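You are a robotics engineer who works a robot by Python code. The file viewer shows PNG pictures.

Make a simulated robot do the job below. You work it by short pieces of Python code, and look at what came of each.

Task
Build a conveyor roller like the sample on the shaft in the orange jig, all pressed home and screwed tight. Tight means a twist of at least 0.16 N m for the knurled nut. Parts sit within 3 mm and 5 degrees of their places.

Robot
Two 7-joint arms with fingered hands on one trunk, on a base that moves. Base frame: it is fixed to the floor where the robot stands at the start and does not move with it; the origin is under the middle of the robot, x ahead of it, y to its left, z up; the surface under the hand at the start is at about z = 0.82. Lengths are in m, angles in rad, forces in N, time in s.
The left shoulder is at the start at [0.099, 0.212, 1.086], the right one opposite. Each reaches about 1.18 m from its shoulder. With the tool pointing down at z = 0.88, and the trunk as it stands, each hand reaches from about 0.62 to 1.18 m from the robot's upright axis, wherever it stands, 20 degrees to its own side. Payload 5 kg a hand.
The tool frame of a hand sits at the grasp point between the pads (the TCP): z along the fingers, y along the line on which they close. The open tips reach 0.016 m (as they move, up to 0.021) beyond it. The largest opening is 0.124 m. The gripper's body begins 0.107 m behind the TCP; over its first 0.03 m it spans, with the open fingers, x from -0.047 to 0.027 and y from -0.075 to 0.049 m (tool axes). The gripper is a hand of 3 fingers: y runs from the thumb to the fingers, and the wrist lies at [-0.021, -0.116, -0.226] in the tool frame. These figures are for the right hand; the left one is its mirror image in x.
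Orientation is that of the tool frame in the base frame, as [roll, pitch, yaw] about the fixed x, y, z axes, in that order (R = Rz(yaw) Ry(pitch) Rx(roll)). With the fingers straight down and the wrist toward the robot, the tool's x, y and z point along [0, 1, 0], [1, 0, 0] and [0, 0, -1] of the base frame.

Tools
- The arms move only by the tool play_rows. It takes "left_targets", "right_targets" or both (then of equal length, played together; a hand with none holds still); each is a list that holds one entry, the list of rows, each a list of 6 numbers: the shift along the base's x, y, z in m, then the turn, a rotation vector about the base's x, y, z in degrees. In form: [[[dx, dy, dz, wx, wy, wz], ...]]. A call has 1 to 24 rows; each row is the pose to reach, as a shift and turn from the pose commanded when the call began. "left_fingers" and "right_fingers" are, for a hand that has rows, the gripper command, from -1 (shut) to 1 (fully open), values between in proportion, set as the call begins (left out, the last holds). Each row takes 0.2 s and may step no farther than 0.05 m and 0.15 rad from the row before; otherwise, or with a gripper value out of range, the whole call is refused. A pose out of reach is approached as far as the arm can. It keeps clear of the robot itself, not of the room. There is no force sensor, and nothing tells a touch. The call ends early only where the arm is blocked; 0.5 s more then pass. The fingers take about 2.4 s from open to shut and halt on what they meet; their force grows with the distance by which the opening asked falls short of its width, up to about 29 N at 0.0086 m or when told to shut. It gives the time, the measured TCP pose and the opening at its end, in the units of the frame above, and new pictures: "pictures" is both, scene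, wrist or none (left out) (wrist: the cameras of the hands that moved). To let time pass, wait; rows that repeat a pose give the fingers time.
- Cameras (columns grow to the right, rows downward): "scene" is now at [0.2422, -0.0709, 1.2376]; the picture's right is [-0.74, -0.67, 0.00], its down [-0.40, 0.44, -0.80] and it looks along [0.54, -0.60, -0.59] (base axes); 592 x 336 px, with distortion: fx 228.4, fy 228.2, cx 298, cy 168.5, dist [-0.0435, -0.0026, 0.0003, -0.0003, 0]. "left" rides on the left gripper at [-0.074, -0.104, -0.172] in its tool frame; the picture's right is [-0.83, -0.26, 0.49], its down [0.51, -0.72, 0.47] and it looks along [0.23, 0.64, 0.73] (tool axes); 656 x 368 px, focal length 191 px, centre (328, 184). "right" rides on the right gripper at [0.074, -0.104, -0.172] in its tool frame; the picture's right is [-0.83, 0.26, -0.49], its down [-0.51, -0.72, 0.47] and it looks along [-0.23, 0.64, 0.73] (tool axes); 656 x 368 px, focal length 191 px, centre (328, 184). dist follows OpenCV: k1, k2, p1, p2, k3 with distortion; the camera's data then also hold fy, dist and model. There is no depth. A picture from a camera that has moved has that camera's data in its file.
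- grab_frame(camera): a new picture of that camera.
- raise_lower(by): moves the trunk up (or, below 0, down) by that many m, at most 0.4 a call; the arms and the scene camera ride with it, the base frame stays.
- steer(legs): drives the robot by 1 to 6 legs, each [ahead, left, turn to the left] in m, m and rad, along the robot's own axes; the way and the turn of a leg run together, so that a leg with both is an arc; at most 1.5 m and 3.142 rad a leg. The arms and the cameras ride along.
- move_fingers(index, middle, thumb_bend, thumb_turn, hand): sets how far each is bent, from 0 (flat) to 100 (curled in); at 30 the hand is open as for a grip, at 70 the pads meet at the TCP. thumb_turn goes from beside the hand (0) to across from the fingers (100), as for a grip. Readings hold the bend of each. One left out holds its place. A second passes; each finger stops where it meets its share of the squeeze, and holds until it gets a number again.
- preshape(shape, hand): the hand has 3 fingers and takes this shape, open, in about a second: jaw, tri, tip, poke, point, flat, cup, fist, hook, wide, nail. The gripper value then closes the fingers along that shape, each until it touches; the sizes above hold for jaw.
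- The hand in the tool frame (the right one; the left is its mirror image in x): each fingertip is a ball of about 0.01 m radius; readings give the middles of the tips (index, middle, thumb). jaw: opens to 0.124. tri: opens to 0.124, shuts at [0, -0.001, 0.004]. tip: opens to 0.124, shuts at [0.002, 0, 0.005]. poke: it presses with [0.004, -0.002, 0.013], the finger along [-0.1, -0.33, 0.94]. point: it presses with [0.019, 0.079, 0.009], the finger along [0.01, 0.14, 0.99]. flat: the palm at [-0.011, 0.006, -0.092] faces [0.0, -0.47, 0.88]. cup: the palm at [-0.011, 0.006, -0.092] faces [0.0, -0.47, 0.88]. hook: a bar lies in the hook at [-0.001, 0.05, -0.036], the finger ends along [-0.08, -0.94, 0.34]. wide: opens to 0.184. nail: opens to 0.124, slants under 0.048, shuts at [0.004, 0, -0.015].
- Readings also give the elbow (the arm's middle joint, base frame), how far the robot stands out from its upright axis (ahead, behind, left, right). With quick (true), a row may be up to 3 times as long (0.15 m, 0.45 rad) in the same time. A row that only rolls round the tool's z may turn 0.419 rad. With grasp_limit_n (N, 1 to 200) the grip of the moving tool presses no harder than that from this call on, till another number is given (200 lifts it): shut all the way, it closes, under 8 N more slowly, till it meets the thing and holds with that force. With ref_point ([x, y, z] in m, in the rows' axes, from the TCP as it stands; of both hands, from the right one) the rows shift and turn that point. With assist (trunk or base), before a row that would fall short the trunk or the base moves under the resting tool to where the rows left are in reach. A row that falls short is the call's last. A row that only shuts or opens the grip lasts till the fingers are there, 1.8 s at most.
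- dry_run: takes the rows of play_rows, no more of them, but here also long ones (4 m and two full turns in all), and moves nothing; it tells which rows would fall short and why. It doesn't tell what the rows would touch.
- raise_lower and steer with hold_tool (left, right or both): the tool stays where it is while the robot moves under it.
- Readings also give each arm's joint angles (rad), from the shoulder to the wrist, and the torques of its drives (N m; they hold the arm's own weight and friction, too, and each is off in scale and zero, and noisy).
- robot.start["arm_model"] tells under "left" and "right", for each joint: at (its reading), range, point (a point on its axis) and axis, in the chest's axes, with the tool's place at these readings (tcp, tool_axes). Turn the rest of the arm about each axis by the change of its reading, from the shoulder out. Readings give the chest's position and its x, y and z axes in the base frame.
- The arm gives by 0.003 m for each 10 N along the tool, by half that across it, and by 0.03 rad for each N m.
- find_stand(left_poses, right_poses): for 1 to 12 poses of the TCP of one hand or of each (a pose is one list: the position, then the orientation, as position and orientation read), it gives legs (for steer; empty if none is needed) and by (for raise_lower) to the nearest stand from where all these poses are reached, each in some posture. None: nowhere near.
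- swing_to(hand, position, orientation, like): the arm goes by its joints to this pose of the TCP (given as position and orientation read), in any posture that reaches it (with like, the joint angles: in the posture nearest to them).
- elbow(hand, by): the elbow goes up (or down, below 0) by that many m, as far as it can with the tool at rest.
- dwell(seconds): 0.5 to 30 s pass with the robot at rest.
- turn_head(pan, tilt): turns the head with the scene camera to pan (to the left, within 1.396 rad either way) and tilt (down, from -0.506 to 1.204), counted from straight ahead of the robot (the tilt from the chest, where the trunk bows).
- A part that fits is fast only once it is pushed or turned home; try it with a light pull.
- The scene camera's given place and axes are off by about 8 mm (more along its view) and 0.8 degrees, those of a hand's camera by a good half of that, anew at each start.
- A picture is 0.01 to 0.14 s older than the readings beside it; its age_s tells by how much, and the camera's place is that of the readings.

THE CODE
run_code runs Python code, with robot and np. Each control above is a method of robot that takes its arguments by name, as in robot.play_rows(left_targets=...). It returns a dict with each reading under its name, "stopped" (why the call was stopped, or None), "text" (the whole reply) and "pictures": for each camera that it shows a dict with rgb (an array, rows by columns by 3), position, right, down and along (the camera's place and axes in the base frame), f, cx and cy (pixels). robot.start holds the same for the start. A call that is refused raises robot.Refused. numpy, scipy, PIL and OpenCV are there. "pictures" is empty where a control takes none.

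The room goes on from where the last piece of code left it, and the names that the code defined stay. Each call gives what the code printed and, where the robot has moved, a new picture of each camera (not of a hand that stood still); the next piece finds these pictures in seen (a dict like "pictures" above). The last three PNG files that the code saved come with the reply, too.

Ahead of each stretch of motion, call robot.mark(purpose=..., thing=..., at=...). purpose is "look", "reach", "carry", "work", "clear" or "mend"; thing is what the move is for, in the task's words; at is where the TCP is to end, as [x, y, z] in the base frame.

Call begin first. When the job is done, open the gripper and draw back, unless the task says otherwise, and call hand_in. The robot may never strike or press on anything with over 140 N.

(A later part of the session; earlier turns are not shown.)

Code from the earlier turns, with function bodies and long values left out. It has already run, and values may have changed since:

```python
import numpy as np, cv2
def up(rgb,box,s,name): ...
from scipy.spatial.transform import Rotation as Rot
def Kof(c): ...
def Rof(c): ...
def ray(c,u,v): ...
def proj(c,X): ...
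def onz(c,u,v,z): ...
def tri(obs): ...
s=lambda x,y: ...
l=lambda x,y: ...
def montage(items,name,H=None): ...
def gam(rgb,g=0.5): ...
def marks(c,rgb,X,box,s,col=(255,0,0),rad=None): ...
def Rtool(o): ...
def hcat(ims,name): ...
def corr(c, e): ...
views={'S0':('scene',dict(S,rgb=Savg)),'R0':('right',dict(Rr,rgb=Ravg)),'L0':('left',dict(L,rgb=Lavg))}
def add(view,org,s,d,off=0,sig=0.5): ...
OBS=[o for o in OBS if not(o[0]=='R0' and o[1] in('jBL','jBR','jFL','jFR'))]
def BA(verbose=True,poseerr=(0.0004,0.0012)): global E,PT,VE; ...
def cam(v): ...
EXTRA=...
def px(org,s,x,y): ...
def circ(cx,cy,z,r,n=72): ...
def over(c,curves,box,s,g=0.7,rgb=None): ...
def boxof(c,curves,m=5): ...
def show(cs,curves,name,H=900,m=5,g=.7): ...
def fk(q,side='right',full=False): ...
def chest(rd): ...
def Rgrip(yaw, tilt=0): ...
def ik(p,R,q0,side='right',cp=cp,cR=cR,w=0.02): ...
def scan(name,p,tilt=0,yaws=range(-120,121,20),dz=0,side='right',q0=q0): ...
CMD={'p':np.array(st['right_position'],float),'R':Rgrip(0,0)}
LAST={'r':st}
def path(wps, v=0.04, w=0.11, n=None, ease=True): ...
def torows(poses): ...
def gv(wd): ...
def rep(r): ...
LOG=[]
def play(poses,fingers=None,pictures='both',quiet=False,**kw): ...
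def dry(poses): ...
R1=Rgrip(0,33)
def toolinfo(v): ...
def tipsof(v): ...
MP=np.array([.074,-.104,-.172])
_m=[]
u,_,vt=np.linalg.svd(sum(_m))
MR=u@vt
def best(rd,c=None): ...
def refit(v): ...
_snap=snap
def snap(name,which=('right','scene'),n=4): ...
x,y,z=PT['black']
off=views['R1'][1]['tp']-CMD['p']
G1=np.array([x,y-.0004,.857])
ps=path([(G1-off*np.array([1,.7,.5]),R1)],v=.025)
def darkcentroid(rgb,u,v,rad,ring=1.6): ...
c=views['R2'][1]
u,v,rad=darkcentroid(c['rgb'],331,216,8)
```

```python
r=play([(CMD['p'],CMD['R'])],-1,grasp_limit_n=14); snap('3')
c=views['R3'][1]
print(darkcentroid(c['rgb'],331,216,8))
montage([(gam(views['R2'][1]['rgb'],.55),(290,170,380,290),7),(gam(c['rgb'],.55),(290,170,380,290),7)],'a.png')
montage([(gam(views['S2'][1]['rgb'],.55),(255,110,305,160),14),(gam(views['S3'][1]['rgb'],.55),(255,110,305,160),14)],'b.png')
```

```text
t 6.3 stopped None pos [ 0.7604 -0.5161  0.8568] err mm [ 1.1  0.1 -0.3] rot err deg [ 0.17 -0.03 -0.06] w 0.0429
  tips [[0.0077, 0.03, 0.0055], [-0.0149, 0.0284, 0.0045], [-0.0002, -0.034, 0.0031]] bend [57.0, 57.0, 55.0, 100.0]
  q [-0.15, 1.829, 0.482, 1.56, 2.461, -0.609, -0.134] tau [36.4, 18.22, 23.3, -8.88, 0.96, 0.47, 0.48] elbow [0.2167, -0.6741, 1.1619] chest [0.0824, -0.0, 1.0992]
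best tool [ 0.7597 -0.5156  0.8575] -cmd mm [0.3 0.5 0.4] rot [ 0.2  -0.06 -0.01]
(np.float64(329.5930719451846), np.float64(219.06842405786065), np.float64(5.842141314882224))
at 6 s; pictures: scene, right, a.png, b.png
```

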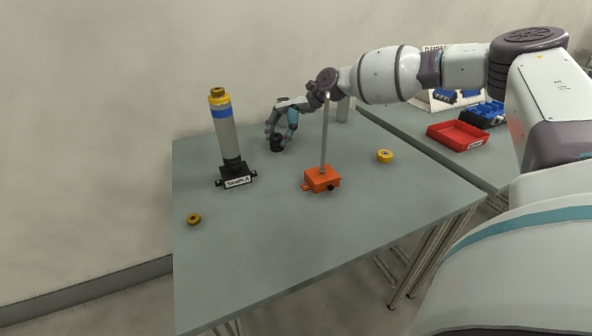

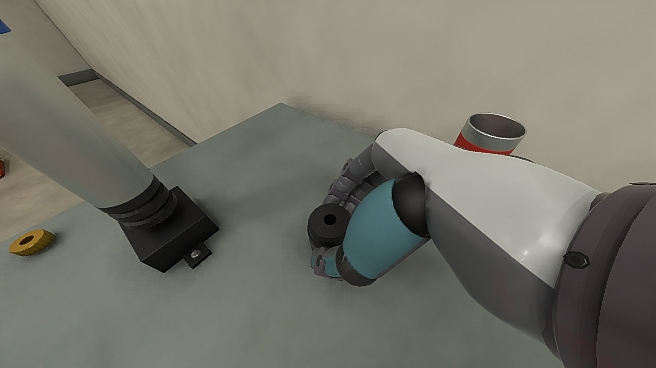

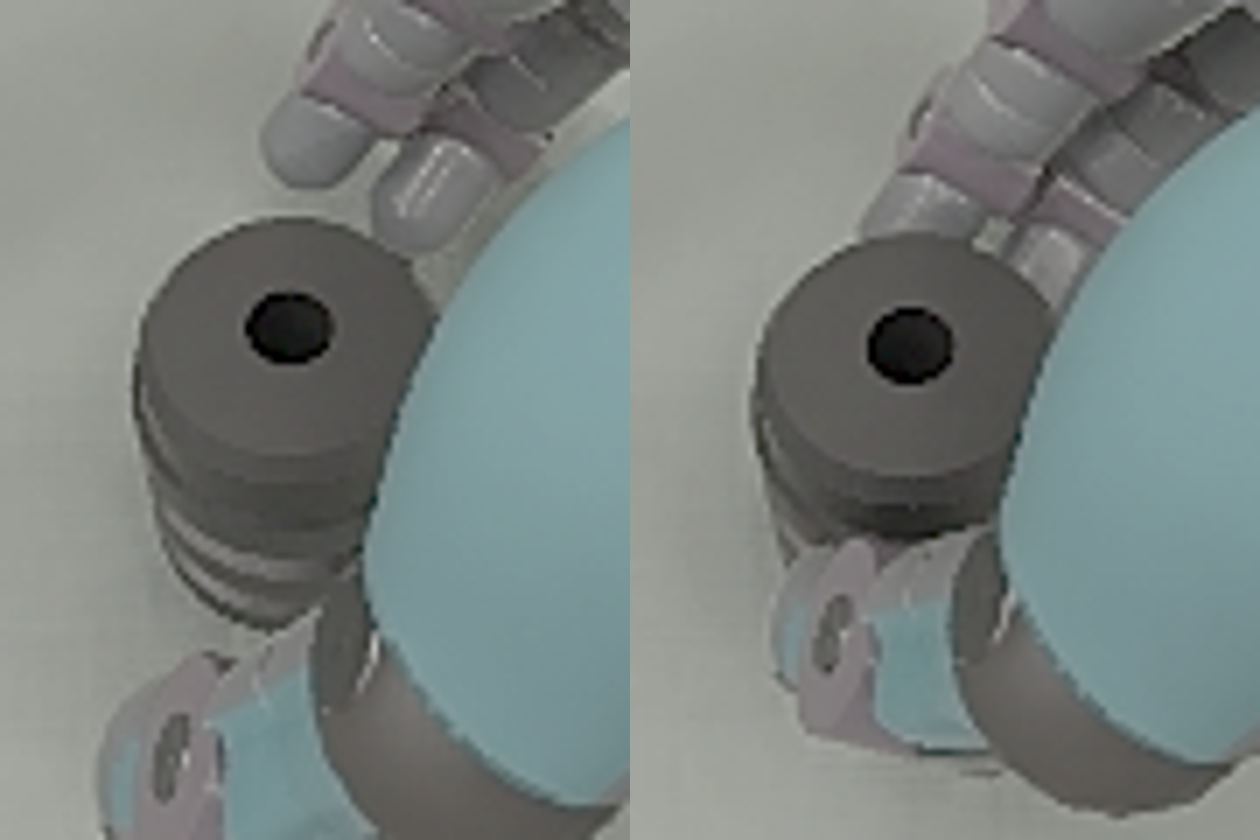

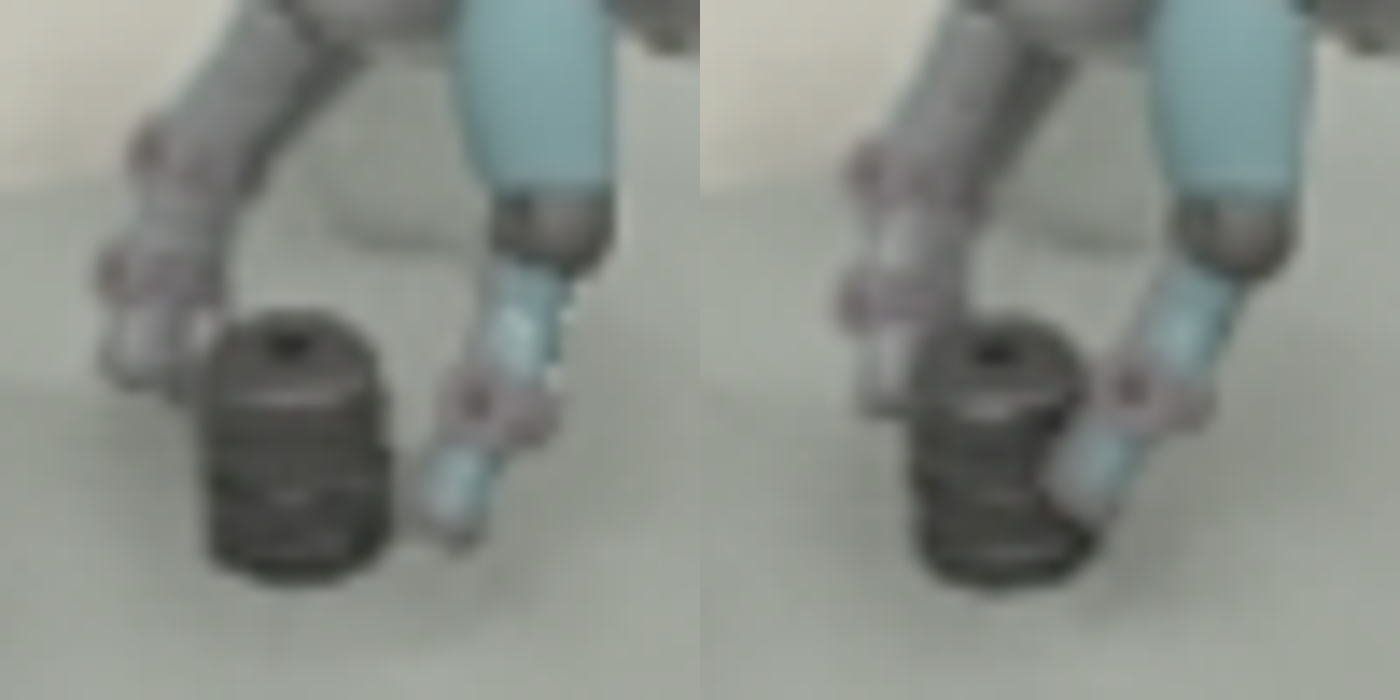

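```python
robot.mark(purpose='carry',thing='black pulley head',at=[.527,-.473,.902])
p0=CMD['p'].copy()
ps=path([(p0+[0,0,.06],R1),([.70,-.525,1.07],R1),([.56,-.515,1.14],R1)],v=.035)
print(len(ps)); dry(ps)
r=play(ps); snap('4')
c=views['R4'][1]
print(darkcentroid(c['rgb'],330,219,8))
```

```text
13
every row is in reach
right fingertips at the last pose, as now bent (base frame): [[0.59, -0.506, 1.14], [0.589, -0.525, 1.128], [0.526, -0.514, 1.138]]
t 9.3 stopped None pos [ 0.5583 -0.516   1.1413] err mm [-1.7 -1.   1.3] rot err deg [ 0.12 -0.32 -0.14] w 0.0412
  tips [[0.0086, 0.0288, 0.0047], [-0.0159, 0.0288, 0.0057], [0.0001, -0.0345, 0.0039]] bend [58.0, 58.0, 57.0, 100.0]
  q [0.737, 1.328, 0.679, 1.866, 1.84, -1.588, 0.541] tau [21.21, 25.51, 19.03, -5.63, 0.49, 1.02, 0.59] elbow [0.134, -0.6817, 0.9989] chest [0.0824, -0.0001, 1.0991]
best tool [ 0.5583 -0.5146  1.1415] -cmd mm [-1.7  0.4  1.5] rot [ 0.17 -0.27 -0.17]
(np.float64(330.17815836298934), np.float64(219.1255189798339), np.float64(5.7915372964884675))
at 9 s; pictures: scene, right
```

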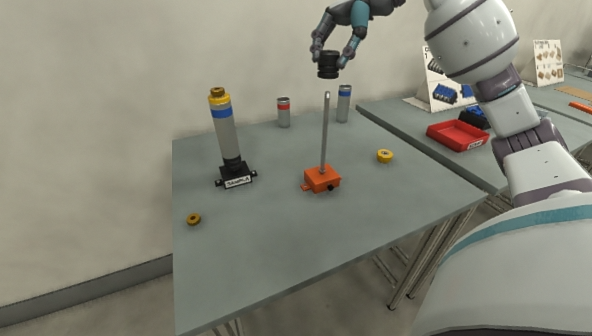

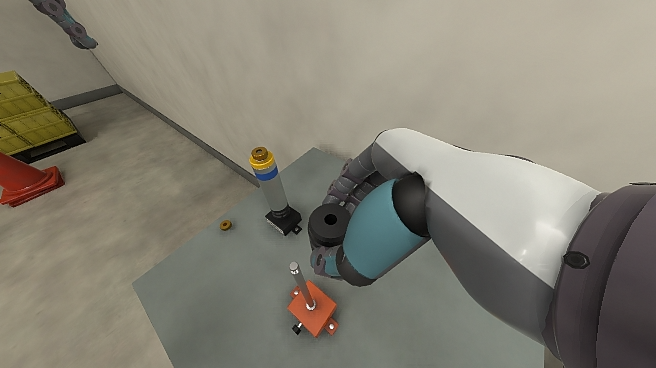

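```python
c=views['R4'][1]
montage([(c['rgb'],(280,254,346,344),11),(c['rgb'],(282,256,310,284),24)],'a.png')
montage([(gam(c['rgb']),(212,138,312,244),9),(c['rgb'],(300,138,330,160),12)],'b.png')
montage([(gam(views['S4'][1]['rgb'],.6),(302,30,362,112),12)],'c.png')
for n in ('shaft','collar','jFL','jFR','jBR','samp','nut','corner'): print(n,proj(cam('R4'),PT[n]))
```

```text
shaft [[293.4708 264.5915]]
collar [[310.8978 303.0968]]
jFL [[286.9901 306.3439]]
jFR [[315.4317 335.1161]]
jBR [[336.3386 302.6453]]
samp [[259.3294 150.4592]]
nut [[225.1781 223.178 ]]
corner [[313.628  146.2421]]
at 9 s; pictures: a.png, b.png, c.png
```

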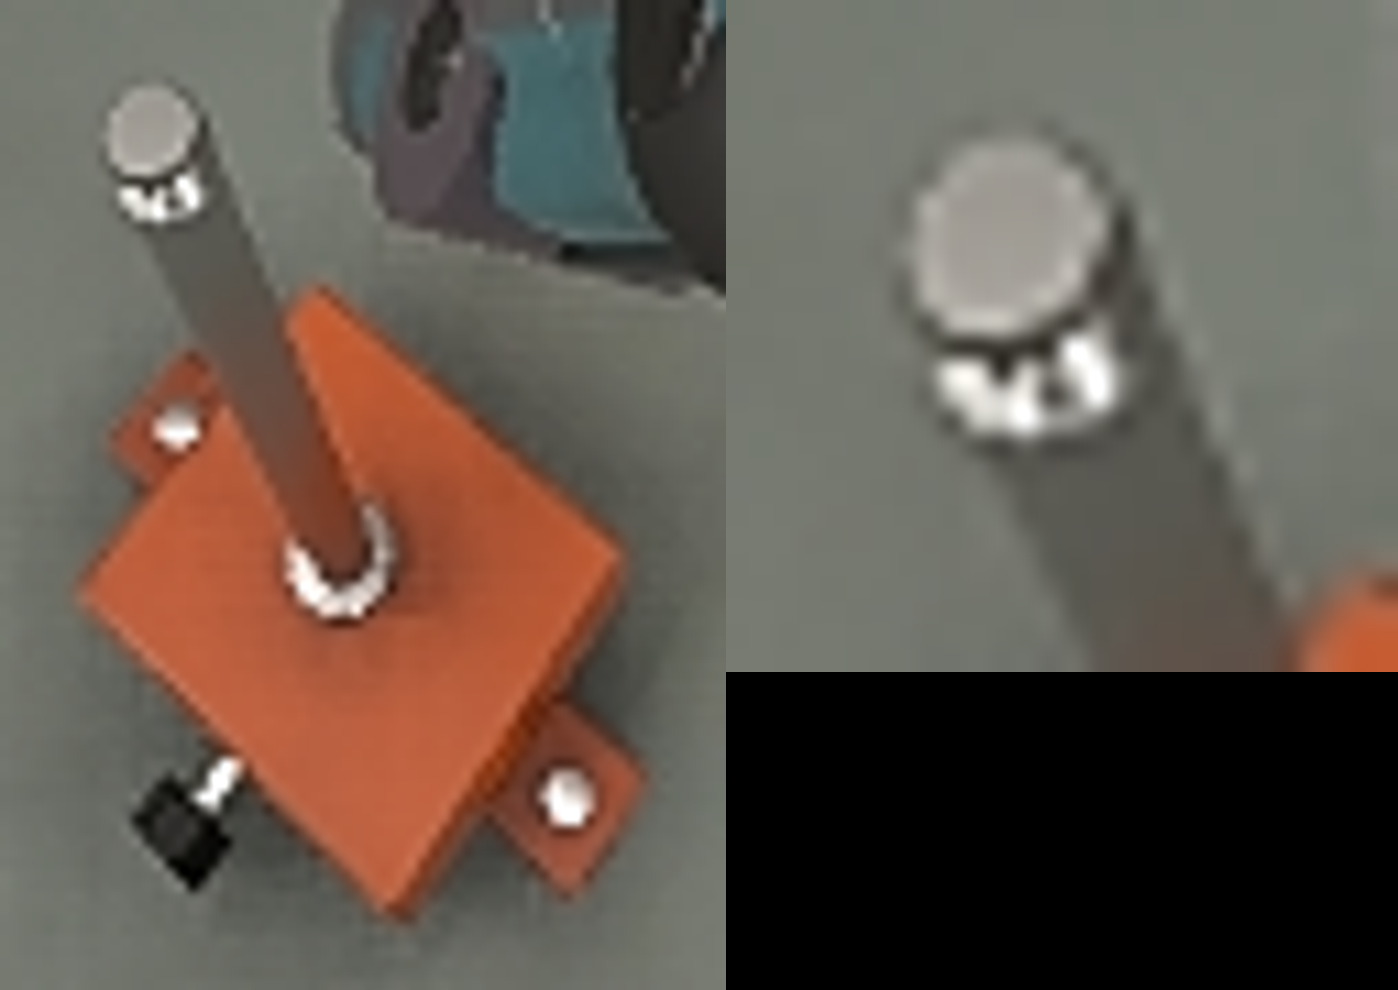

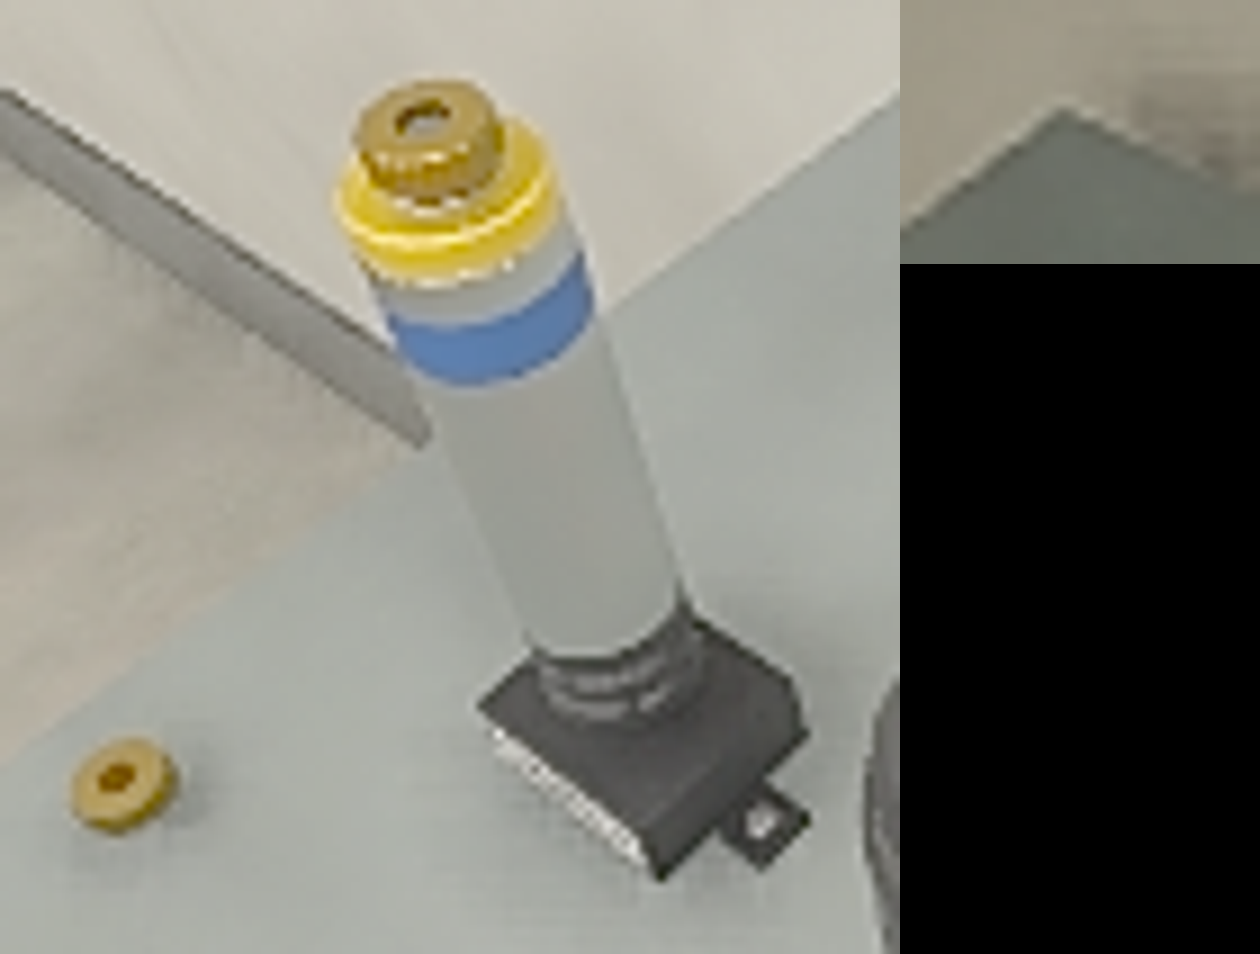

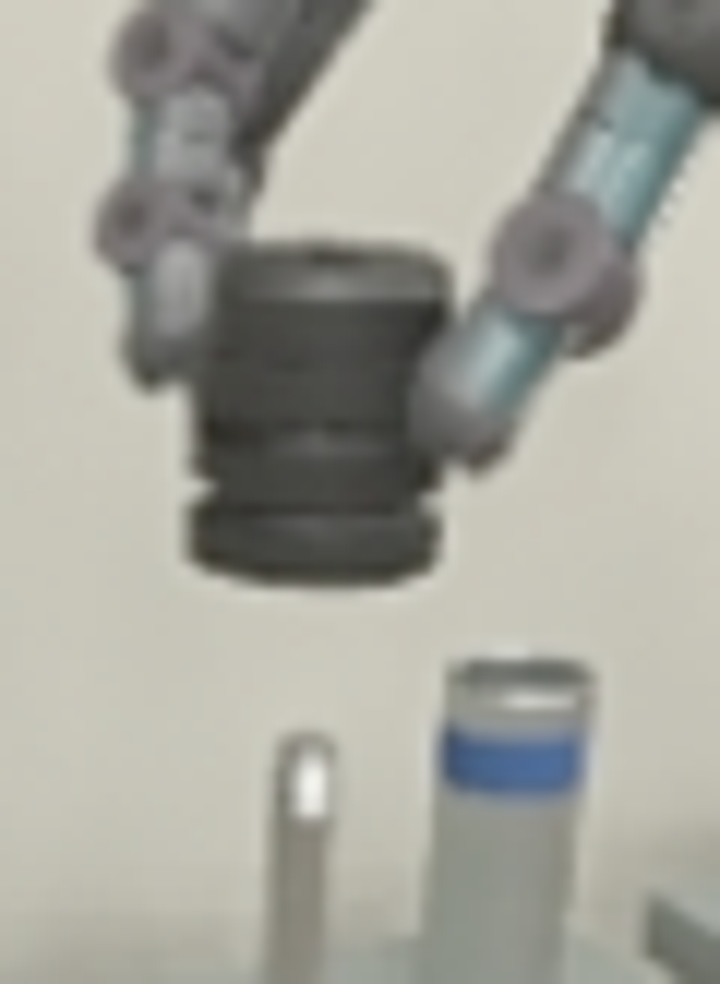

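```python
add('R4',(280,254),11,{'jBL':(316,284),'jFL':(76,592),'jBR':(626,556),'jFR':(388,916),'jsL':(177,424),'jsR':(567,795),'collar':(340,558)},sig=.4)
add('R4',(282,256),24,{'shaft':(1008,234)},726,sig=.25)
add('R4',(212,138),9,{'nut':(117,777),'samp':(424,116),'ssR':(761,820),'sFRb':(660,882),'sBRb':(810,733),'tabF':(762,870),'tabB':(812,820)},sig=.5)
add('R4',(300,138),12,{'corner':(1064,104)},900,sig=.4)
EXTRA.append(lambda P:np.array([P['jsR'][2]-P['jsL'][2]])/.0005)
EXTRA.append(lambda P:((P['jBL']+P['jBR']+P['jFL']+P['jFR'])[:2]/4-P['collar'][:2])/.0007)
EXTRA.append(lambda P:np.concatenate([(P['sFR']-P['sFRb'])[:2],(P['sBR']-P['sBRb'])[:2]])/.0007)
BA()
VE['S4']=np.zeros(6)
def cam(v):
    c=views[v][1]
    if views[v][0]=='scene': return corr(c,E['scene']+VE['S0'])
    return corr(c,E[views[v][0]]+VE.get(v,0))
for v in views:
    if views[v][0]=='scene': print(v,views[v][1]['position'],views[v][1]['along'],views[v][1]['right'])
```

```text
scene [-0.0009 -0.0002 -0.0196 -0.008  -0.0073  0.0031] +- [0.0026 0.003  0.0019 0.0041 0.0036 0.0031]
right [-0.0011 -0.0007  0.0025  0.0045  0.007  -0.0036] +- [0.0009 0.0008 0.0014 0.0018 0.0022 0.0026]
left [-0.0006  0.0047  0.0029 -0.0092 -0.0092  0.0022] +- [0.0023 0.0025 0.0029 0.004  0.0042 0.0036]
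black [ 0.7608 -0.5151  0.8738] [0.0013 0.0008 0.0016]
cap [ 0.446  -0.7046  0.8458] [0.0014 0.002  0.0031]
collar [ 0.5261 -0.4734  0.8661] [0.0012 0.001  0.0023]
corner [ 1.1038 -0.2887  0.8214] [0.0025 0.0017 0.0017]
jBL [ 0.5734 -0.4504  0.8542] [0.0013 0.0012 0.0019]
jBR [ 0.5421 -0.524   0.8543] [0.0013 0.0012 0.0019]
jFL [ 0.5097 -0.424   0.8544] [0.0013 0.0012 0.0019]
jFR [ 0.4788 -0.4966  0.8541] [0.0013 0.0012 0.0019]
jsL [ 0.5463 -0.4255  0.8278] [0.0013 0.0012 0.0017]
jsR [ 0.5056 -0.5212  0.8278] [0.0013 0.0013 0.0018]
nut [ 0.6633 -0.1533  0.8344] [0.0015 0.0014 0.0017]
red [ 0.8648 -0.6583  0.9351] [0.0024 0.0016 0.0019]
sBL [ 0.7705 -0.2955  0.8547] [0.0014 0.0014 0.0016]
sBR [ 0.739  -0.3676  0.855 ] [0.0013 0.0013 0.0017]
sBRb [ 0.7395 -0.3677  0.8218] [0.0013 0.0014 0.002 ]
sFR [ 0.6769 -0.3405  0.855 ] [0.0012 0.0013 0.0017]
sFRb [ 0.6767 -0.3407  0.8211] [0.0013 0.0012 0.0017]
samp [ 0.723  -0.3191  1.0876] [0.0015 0.001  0.0014]
shaft [ 0.5263 -0.4735  1.0841] [0.0012 0.0009 0.0016]
ssL [ 0.7437 -0.2707  0.828 ] [0.0021 0.0017 0.0018]
ssR [ 0.7026 -0.3661  0.828 ] [0.0013 0.0012 0.0017]
tabB [ 0.7097 -0.3798  0.8217] [0.0013 0.0017 0.0025]
tabF [ 0.6885 -0.3711  0.8224] [0.0013 0.0017 0.0023]
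fix S0 [-0.3807  0.203 ]
fix S0 [0.6888 0.1224]
fix S0 [0.0436 0.197 ]
fix R0 [-0.1637 -0.0902]
fix R0 [-0.2153  1.0023]
fix R1 [-0.1241 -0.2156]
fix R1 [-0.654  -0.6395]
cost 23.62117962449901 86
S0 [ 0.2422 -0.0709  1.2376] [ 0.5408 -0.5954 -0.5941] [-0.7403 -0.6723  0.    ]
S1 [ 0.2425 -0.071   1.2375] [ 0.5406 -0.5954 -0.5943] [-0.7403 -0.6723  0.0001]
S2 [ 0.2423 -0.0709  1.2376] [ 0.5407 -0.5955 -0.5942] [-0.7403 -0.6723  0.    ]
S3 [ 0.2422 -0.0709  1.2376] [ 0.5408 -0.5954 -0.5942] [-0.7403 -0.6723  0.    ]
S4 [ 0.2422 -0.071   1.2375] [ 0.5408 -0.5954 -0.5942] [-0.7403 -0.6723  0.    ]
at 9 s; pictures: none, as the robot has not moved
```

```python
from scipy.ndimage import map_coordinates, gaussian_filter
def frame(ax):
    ax=ax/np.linalg.norm(ax); a=np.cross([0,1,0],ax); a/=np.linalg.norm(a); return a,np.cross(ax,a),ax
def ring(p,ax,h,r,a=None):
    e1,e2,ax=frame(np.array(ax,float)); a=np.linspace(0,2*np.pi,73) if a is None else a
    return p+h*ax+r*(np.outer(np.cos(a),e1)+np.outer(np.sin(a),e2))
HP=[(0,.0195),(0,.006),(-.004,.022),(-.016,.0235),(-.044,.0235),(-.053,.0235)]
top,res_=tri([(cam('R4'),330.18,219.13),(cam('S4'),*px((302,30),12,328,259))]); print(top,res_,top-views['R4'][1]['tp'])
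print('at grasp',onz(cam('R3'),329.59,219.07,PT['black'][2])-views['R3'][1]['tp'])
show(['R4','S4'],[ring(top,[0,0,1],h,r_) for h,r_ in HP],'a.png',g=.5)
show(['R2','S2'],[ring(PT['black'],[0,0,1],h,r_) for h,r_ in HP],'b.png',g=.5)
```

```text
[ 0.5573 -0.5143  1.1569] [[-0.0, -0.2], [0.1, 0.1]] [-0.001   0.0002  0.0155]
at grasp [-0.0021  0.0008  0.0163]
at 9 s; pictures: a.png, b.png
```

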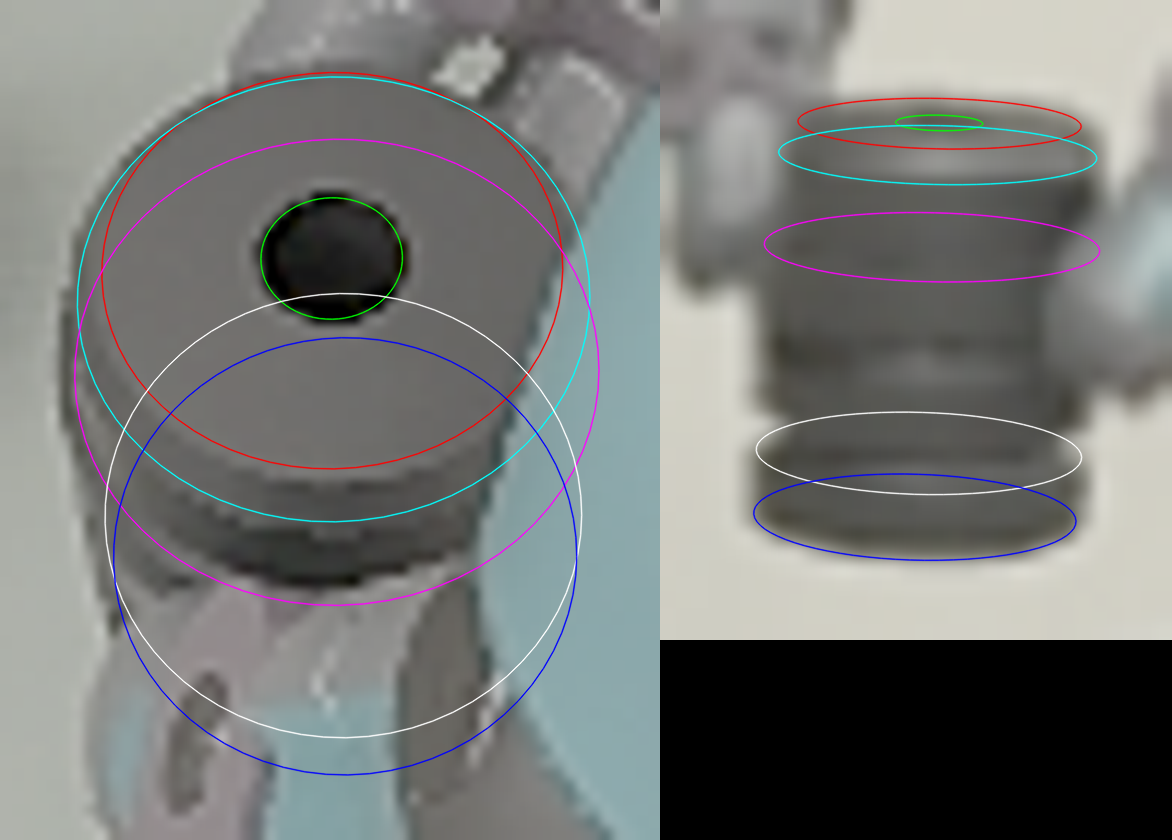

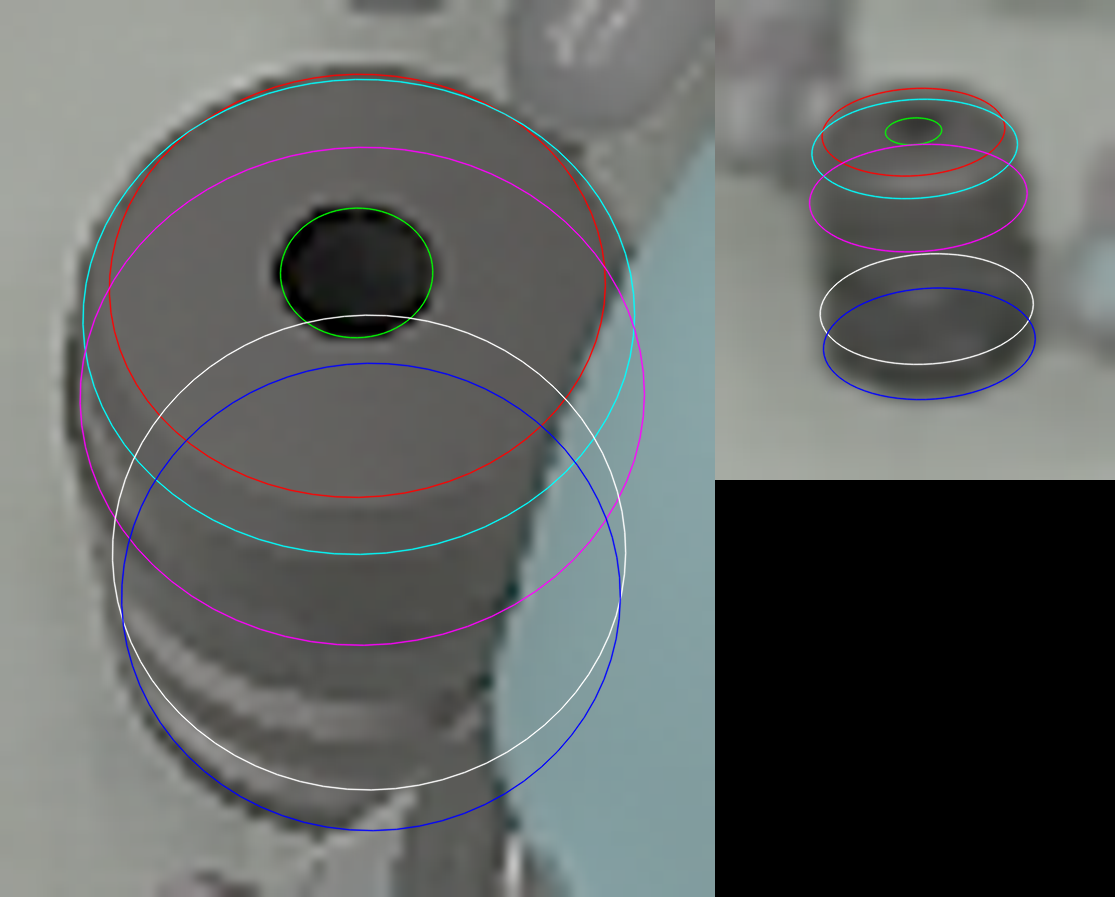

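```python
SH=PT['shaft'].copy()
hoff=np.array([-.0013,.0002,.0158])
tgt=np.array([SH[0]-hoff[0],SH[1]-hoff[1],1.126])
o=np.array([-.0014,.0004,.001])
ps=path([(tgt-o+[0.004,-0.005,.008],R1),(tgt-o,R1)],v=.02)
r=play(ps); snap('5')
c=views['R5'][1]
u,v,_=darkcentroid(c['rgb'],330,219,8); print(u,v)
top=onz(cam('R5'),u,v,c['tp'][2]+hoff[2]); print('top',top,'vs shaft',(top-SH)*1000)
cur=[ring(top,[0,0,1],h,r_) for h,r_ in [(0,.0065),(-.053,.0245)]]+[ring(SH,[0,0,1],0,.006),ring(SH,[0,0,1],-.03,.006)]
show(['S5'],cur,'a.png',g=.6,m=8)
show(['R5'],cur+[ring(PT['collar'],[0,0,1],0,.011),np.array([PT[k] for k in('jFL','jFR','jBR','jBL','jFL')])],'b.png',g=.6,m=8)
```

```text
t 10.7 stopped None pos [ 0.5287 -0.4743  1.1235] err mm [-0.3 -0.2 -1.5] rot err deg [ 0.29 -0.17  0.07] w 0.0412
  tips [[0.0086, 0.0288, 0.0047], [-0.0159, 0.0288, 0.0057], [0.0001, -0.0345, 0.0039]] bend [58.0, 58.0, 57.0, 100.0]
  q [0.717, 1.248, 0.747, 2.009, 1.81, -1.634, 0.641] tau [20.67, 24.28, 17.88, -6.51, 0.38, 1.14, 0.63] elbow [0.1336, -0.6739, 0.9581] chest [0.0825, -0.0001, 1.0991]
best tool [ 0.529  -0.4742  1.125 ] -cmd mm [ 0.  -0.1  0. ] rot [ 0.22 -0.09 -0.02]
330.21813010501756 219.0847797549592
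top [ 0.5274 -0.4739  1.1408] vs shaft [ 1.0377 -0.4738 56.732 ]
at 11 s; pictures: scene, right, a.png, b.png
```

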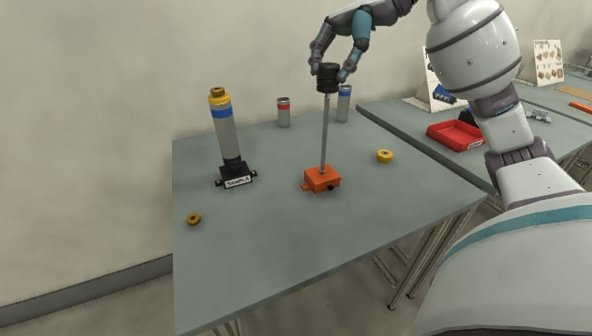

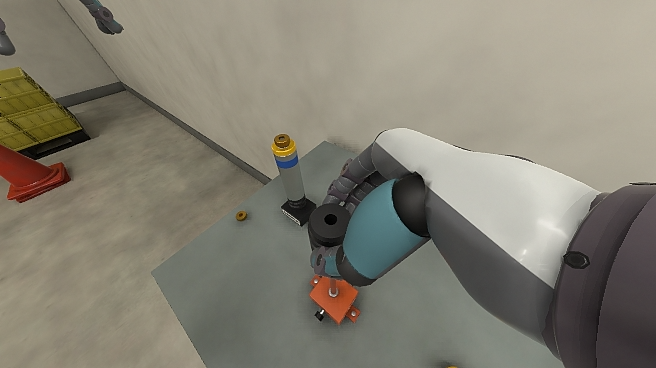

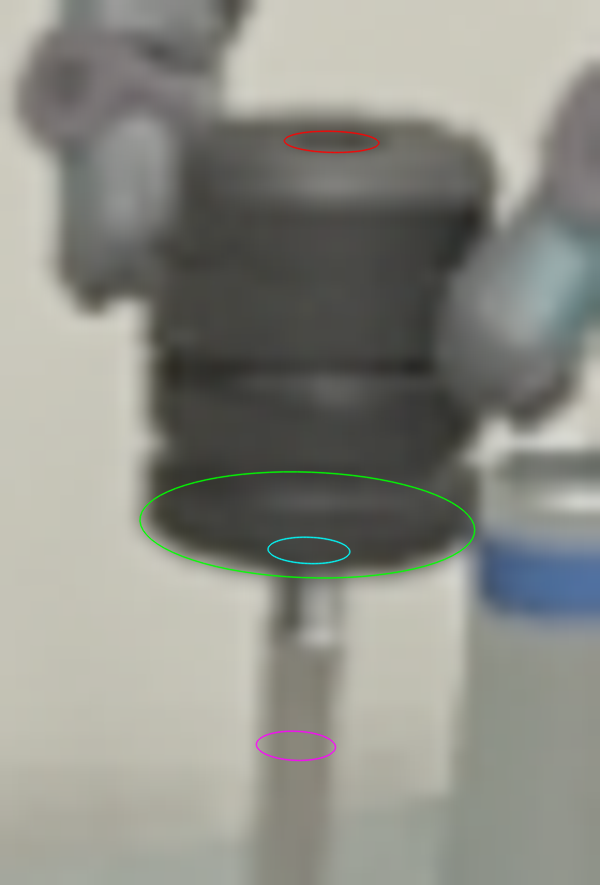

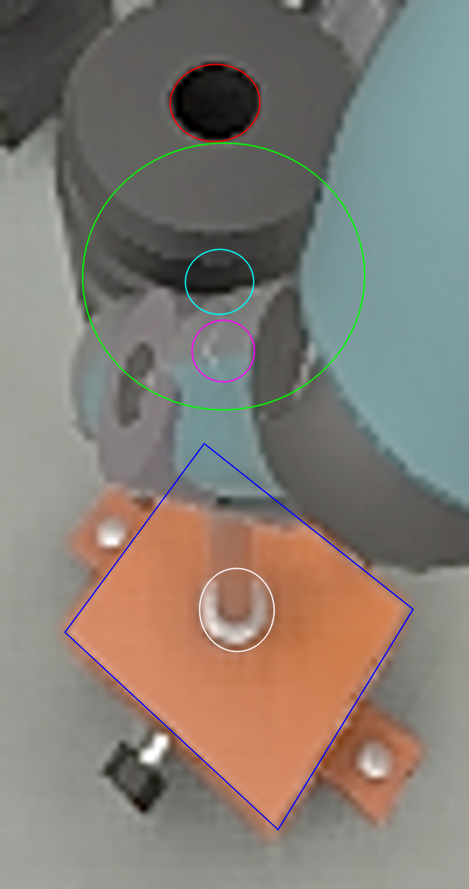

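```python
c=views['R5'][1]
montage([(c['rgb'],(304,270,368,330),14),(gam(c['rgb']),(230,128,330,232),8)],'a.png')
```

```text
at 11 s; pictures: a.png
```

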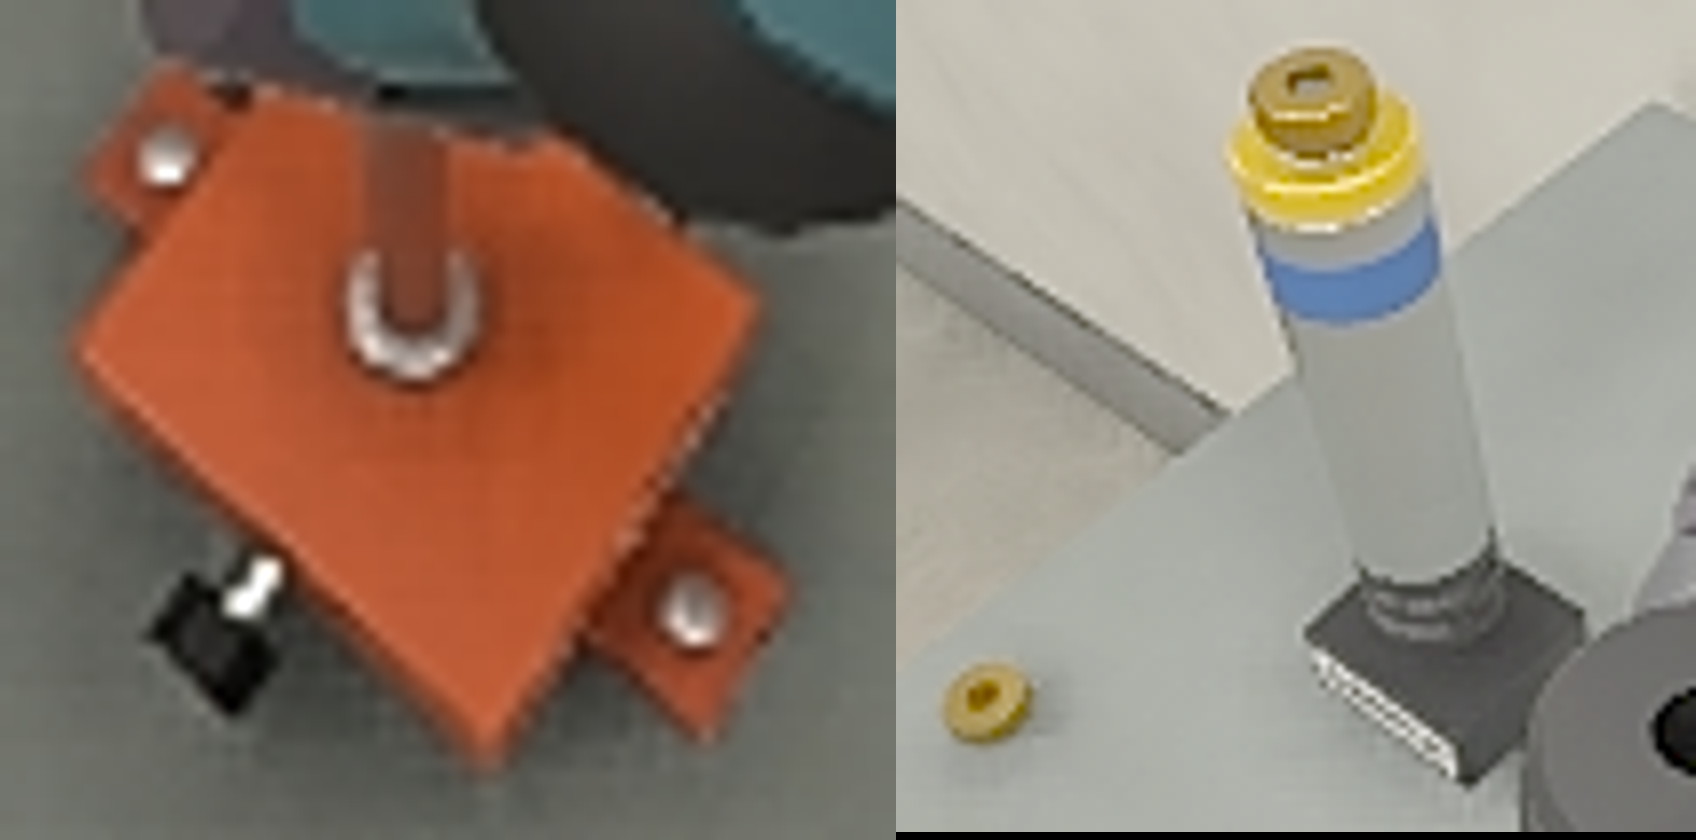

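```python
add('R5',(304,270),14,{'jFL':(72,348),'jBR':(764,298),'jFR':(490,750),'jsL':(166,154),'jsR':(692,607),'collar':(413,306)},sig=.4)
add('R5',(230,128),8,{'nut':(984,695),'samp':(1311,79),'sFRb':(1470,786),'corner':(1652,100)},896,sig=.5)
BA(False); print(E['right'],VE['R5'],PT['shaft'],PT['collar'])
cc=cam('R5'); SH=PT['shaft'].copy()
top,res_=tri([(cc,330.22,219.08),(cam('S5'),*(proj(cam('S5'),top)[0]+[.15,0]))]); print(top,res_,(top-SH)*1000)
for dz in (.015,.0158,.0165):
    print(dz,(onz(cc,330.22,219.08,c['tp'][2]+dz)-SH)*1000)
```

```text
[-0.0012 -0.0008  0.0022  0.004   0.0077 -0.0031] [ 0.0001  0.0001 -0.     -0.0004  0.0005 -0.0002] [ 0.5262 -0.4733  1.0844] [ 0.526  -0.4732  0.8662]
[ 0.5272 -0.4742  1.1408] [[0.0, 0.0], [-0.0, -0.0]] [ 1.0028 -0.9167 56.4421]
0.015 [ 1.483  -0.7695 55.6599]
0.0158 [ 1.0011 -0.9158 56.4599]
0.0165 [ 0.5795 -1.0438 57.1599]
at 11 s; pictures: none, as the robot has not moved
```

```python
p1=CMD['p']+[-.0008,.0008,0]
ps=[(p1+[0,0,-d],R1) for d in (.001,.003,.005,.007,.010,.013,.017,.021)]
r=play(ps); snap('6')
c=views['R6'][1]
print(darkcentroid(c['rgb'],330,219,8))
montage([(gam(views['R5'][1]['rgb'],.55),(290,170,380,290),6),(gam(c['rgb'],.55),(290,170,380,290),6),(gam(views['S6'][1]['rgb'],.55),(305,50,355,115),11)],'a.png')
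```

```text
t 12.8 stopped None pos [ 0.5256 -0.4736  1.105 ] err mm [-2.6 -0.3  1. ] rot err deg [ 0.12 -0.12 -0.01] w 0.0412
  tips [[0.0086, 0.0288, 0.0047], [-0.0159, 0.0288, 0.0057], [0.0001, -0.0345, 0.0039]] bend [58.0, 58.0, 57.0, 100.0]
  q [0.696, 1.201, 0.761, 2.035, 1.78, -1.642, 0.63] tau [19.56, 25.05, 17.64, -5.2, 0.68, 0.74, 0.69] elbow [0.1392, -0.6656, 0.9385] chest [0.0826, -0.0, 1.0991]
best tool [ 0.527  -0.4731  1.105 ] -cmd mm [-1.3  0.1  1. ] rot [ 0.16 -0.13 -0.02]
(np.float64(330.172453044963), np.float64(219.07976258232378), np.float64(5.809395845327696))
at 13 s; pictures: scene, right, a.png
```

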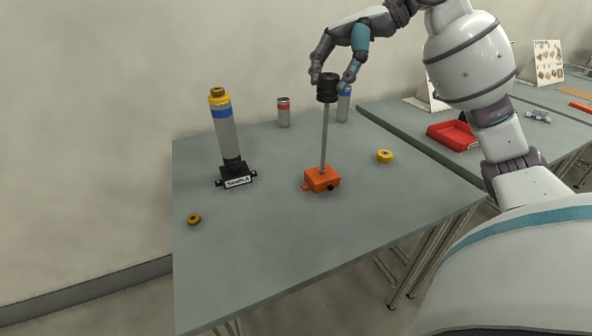

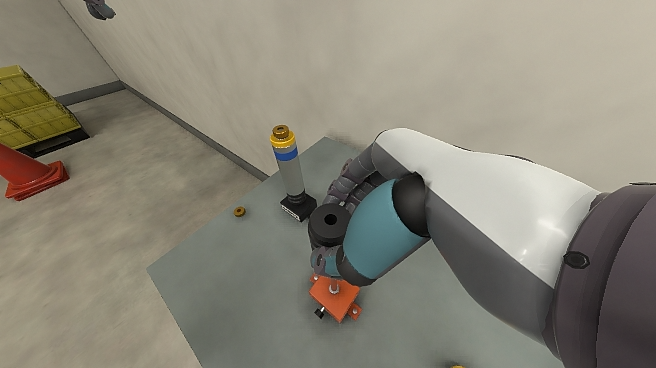

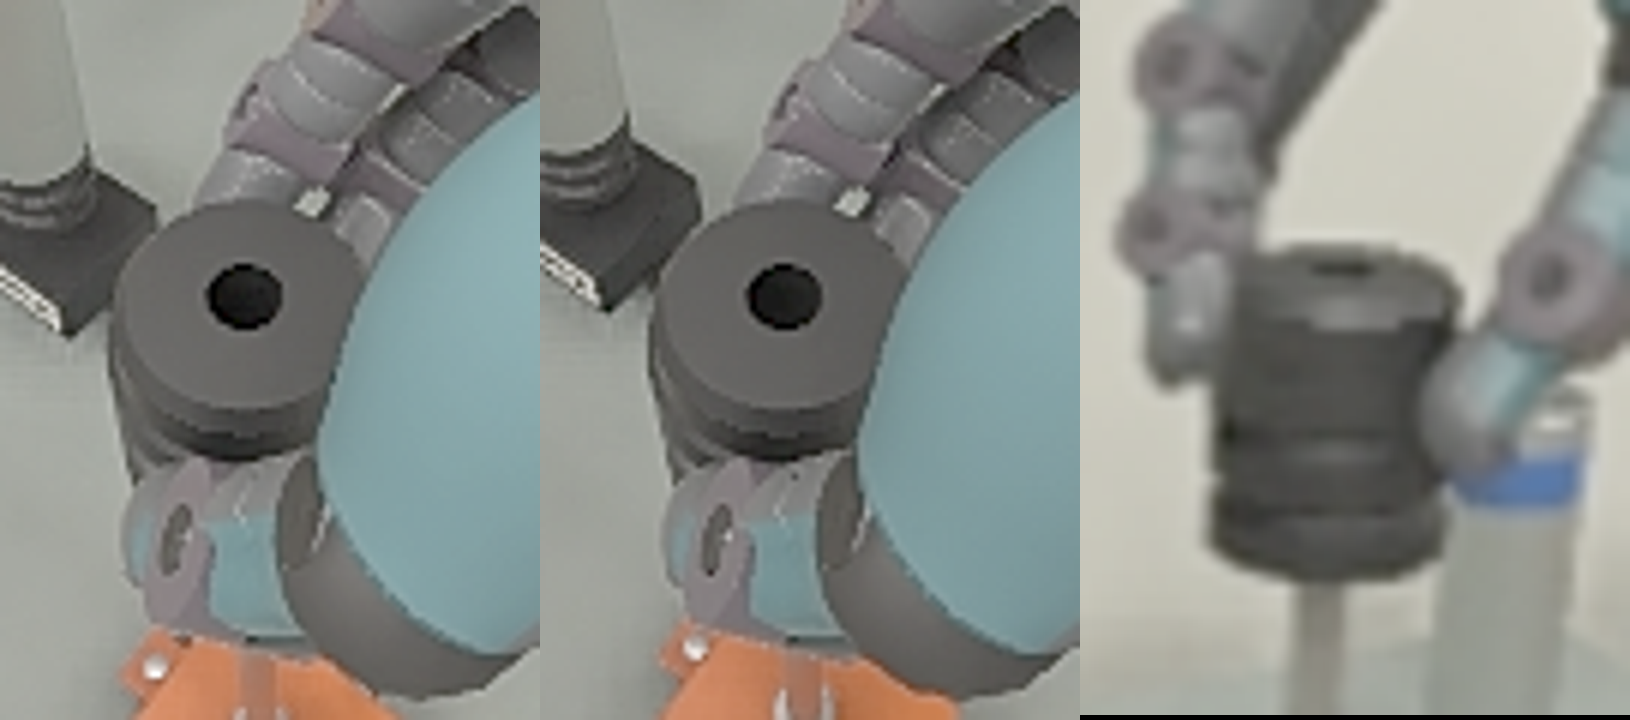

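```python
cS=cam('S6')
for n,(u,v) in {'near edge':(190,331),'near right':(487,194),'back right':(352,109),'t2 near left':(497,188),'t2 near':(590,135),'t2 back left':(356,106)}.items(): print(n,onz(cS,u,v,.821))
print('near left',onz(cam('R6'),147,268,.821))
p1=CMD['p'].copy()
ps=path([([p1[0],p1[1],.908],R1)],v=.02)
d=dry(ps); print(d.keys())
q=np.array(LAST['r']['right_joint angles'])
# minimum-norm prediction of the arm posture
def follow(q,poses,side='right'):
    c0,C0=chest(LAST['r']); out=[]
    for p,R in poses:
        for it in range(8):
            a,B,pts,axs=fk(q,side,True)
            e=np.concatenate([C0.T@(p-c0)-a,Rot.from_matrix(C0.T@R@B.T).as_rotvec()])
            J=np.array([np.concatenate([np.cross(axs[i],a-pts[i]),axs[i]]) for i in range(7)]).T
            q=q+np.linalg.pinv(J)@e
        out.append((q.copy(),c0+pts@C0.T))
    return out
o=follow(q,ps); print(o[-1][0],o[-1][1])
```

```text
near edge [ 0.4523 -0.0323  0.821 ]
near right [ 0.1491 -0.7415  0.821 ]
back right [ 0.748  -1.0023  0.821 ]
t2 near left [ 0.1305 -0.7914  0.821 ]
t2 near [-0.1619 -1.5068  0.821 ]
t2 back left [ 0.7537 -1.0487  0.821 ]
near left [ 0.4654 -0.0188  0.821 ]
every row is in reach
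right fingertips at the last pose, as now bent (base frame): [[0.557, -0.464, 0.909], [0.557, -0.485, 0.895], [0.494, -0.472, 0.905]]
dict_keys(['stopped', 'text', 'every row is in reach', 'right fingertips at the last pose, as now bent (base frame)', 'pictures'])
[ 0.4851  0.8564  0.7625  2.1284  1.5279 -1.5926  0.4009] [[ 0.0987 -0.128   1.0873]
 [ 0.0987 -0.2117  1.0873]
 [ 0.0851 -0.3201  0.9942]
 [ 0.0815 -0.5894  0.7919]
 [ 0.1956 -0.6188  0.8778]
 [ 0.4125 -0.614   1.0855]
 [ 0.4455 -0.5901  1.0486]]
at 13 s; pictures: scene
```

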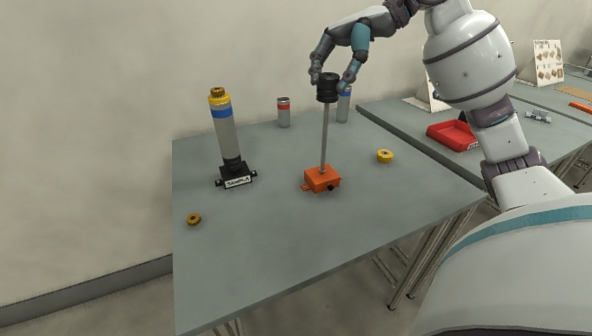

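```python
qa=np.array(LOG[2][2]['right_joint angles'])
sv=dict(CMD); CMD['p']=LOG[2][0].copy()
pp=path([(CMD['p']+[0,0,.06],R1),([.70,-.525,1.07],R1),([.56,-.515,1.14],R1)],v=.035); CMD.update(sv)
o=follow(qa,pp); print(o[-1][0],o[-1][1][3],LOG[3][2]['right_joint angles'],LOG[3][2]['right_elbow'])
qa=np.array(LOG[3][2]['right_joint angles']); o=follow(qa,[(LOG[5][0],R1)]); print(o[-1][0],o[-1][1][3],LOG[5][2]['right_joint angles'],LOG[5][2]['right_elbow'])
def nullmove(q,p,R,dz):
    c0,C0=chest(LAST['r']); z0=(c0+C0@fk(q,'right',True)[2][3])[2]
    for i in range(300):
        a,B,pts,axs=fk(q,'right',True)
        J=np.array([np.concatenate([np.cross(axs[i],a-pts[i]),axs[i]]) for i in range(7)]).T
        n=np.linalg.svd(J)[2][-1]
        z=(c0+C0@pts[3])[2]
        if abs(z-z0)>=abs(dz): break
        z2=(c0+C0@fk(q+.01*n,'right',True)[2][3])[2]
        q=follow(q+.01*n*np.sign((z2-z)*dz),[(p,R)])[0][0]
    return q
for dz in (.08,.12,.16):
    q2=nullmove(q,CMD['p'],R1,dz); o=follow(q2,ps); print(dz,q2,'->',o[-1][0],o[-1][1][3],o[-1][1][4])
```

```text
[ 0.7781  1.3206  0.6435  1.8611  1.8291 -1.602   0.5387] [ 0.1414 -0.6806  0.995 ] [0.737, 1.328, 0.679, 1.866, 1.84, -1.588, 0.541] [0.134, -0.6817, 0.9989]
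[ 0.702   1.2015  0.7514  2.0338  1.7757 -1.6433  0.629 ] [ 0.1355 -0.6667  0.9397] [0.696, 1.201, 0.761, 2.035, 1.78, -1.642, 0.63] [0.1392, -0.6656, 0.9385]
0.08 [-0.0071  1.3402  1.2612  2.0338  1.9222 -1.3918  0.5573] -> [-0.1298  1.1384  1.0102  2.1284  1.757  -1.1352  0.3676] [-0.0067 -0.6588  0.949 ] [ 0.1332 -0.6679  0.9889]
0.12 [-0.4828  1.3526  1.6513  2.0337  1.9938 -1.2868  0.5133] -> [-0.6163  1.2185  1.3326  2.1283  1.8919 -0.9271  0.3049] [-0.0241 -0.6728  1.0372] [ 0.121  -0.6778  1.0513]
0.16 [-0.913   1.3265  1.9994  2.0337  2.0693 -1.1895  0.4622] -> [-1.0304  1.2311  1.6329  2.1283  2.0119 -0.7876  0.231 ] [-0.0262 -0.6747  1.1009] [ 0.1195 -0.6792  1.0964]
at 13 s; pictures: none, as the robot has not moved
```

```python
robot.mark(purpose='carry',thing='black pulley head',at=[.527,-.473,.903])
r=robot.elbow(hand='right',by=0.07); LAST['r']=r; rep(r)
o=follow(np.array(r['right_joint angles']),ps); print(o[-1][0],o[-1][1][3:5])
if o[-1][1][3][2]>.89 and not r['stopped']:
    ps=path([([p1[0]+.0003,p1[1],.906],R1)],v=.02)
    r=play(ps); snap('7')
    montage([(gam(views['R7'][1]['rgb'],.55),(270,150,400,300),6),(gam(views['S7'][1]['rgb'],.55),(295,130,355,200),12)],'a.png')
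```

```text
t 14.8 stopped None pos [ 0.5259 -0.4739  1.1051] err mm [-2.3 -0.6  1.1] rot err deg [ 0.12 -0.12 -0.01] w 0.0412
  tips [[0.0078, 0.029, 0.0048], [-0.0161, 0.0289, 0.0048], [-0.0008, -0.0335, 0.0042]] bend [57.0, 57.0, 57.0, 100.0]
  q [0.112, 1.328, 1.169, 2.035, 1.904, -1.422, 0.567] tau [16.15, 21.26, 20.39, -7.23, 0.63, 0.91, 0.63] elbow [0.0717, -0.6838, 1.0075] chest [0.0823, -0.0011, 1.0989]
[-0.0116  1.1047  0.9422  2.1302  1.7195 -1.1997  0.3826] [[ 0.0021 -0.6532  0.923 ]
 [ 0.1395 -0.6639  0.9705]]
t 17.5 stopped None pos [ 0.5278 -0.4743  0.908 ] err mm [-0.7 -1.   2. ] rot err deg [ 0.12 -0.12 -0.01] w 0.0407
  tips [[0.0078, 0.029, 0.0048], [-0.0161, 0.0289, 0.0048], [0.0011, -0.0332, 0.0041]] bend [57.0, 57.0, 57.0, 100.0]
  q [-0.044, 1.112, 0.967, 2.129, 1.735, -1.185, 0.374] tau [10.08, 18.79, 19.79, -3.27, 0.47, 0.58, 0.51] elbow [-0.0027, -0.6529, 0.9268] chest [0.083, -0.0013, 1.0964]
best tool [ 0.528  -0.4742  0.9076] -cmd mm [-0.5 -1.   1.6] rot [ 0.1  -0.14  0.05]
at 17 s; pictures: scene, right, a.png
```

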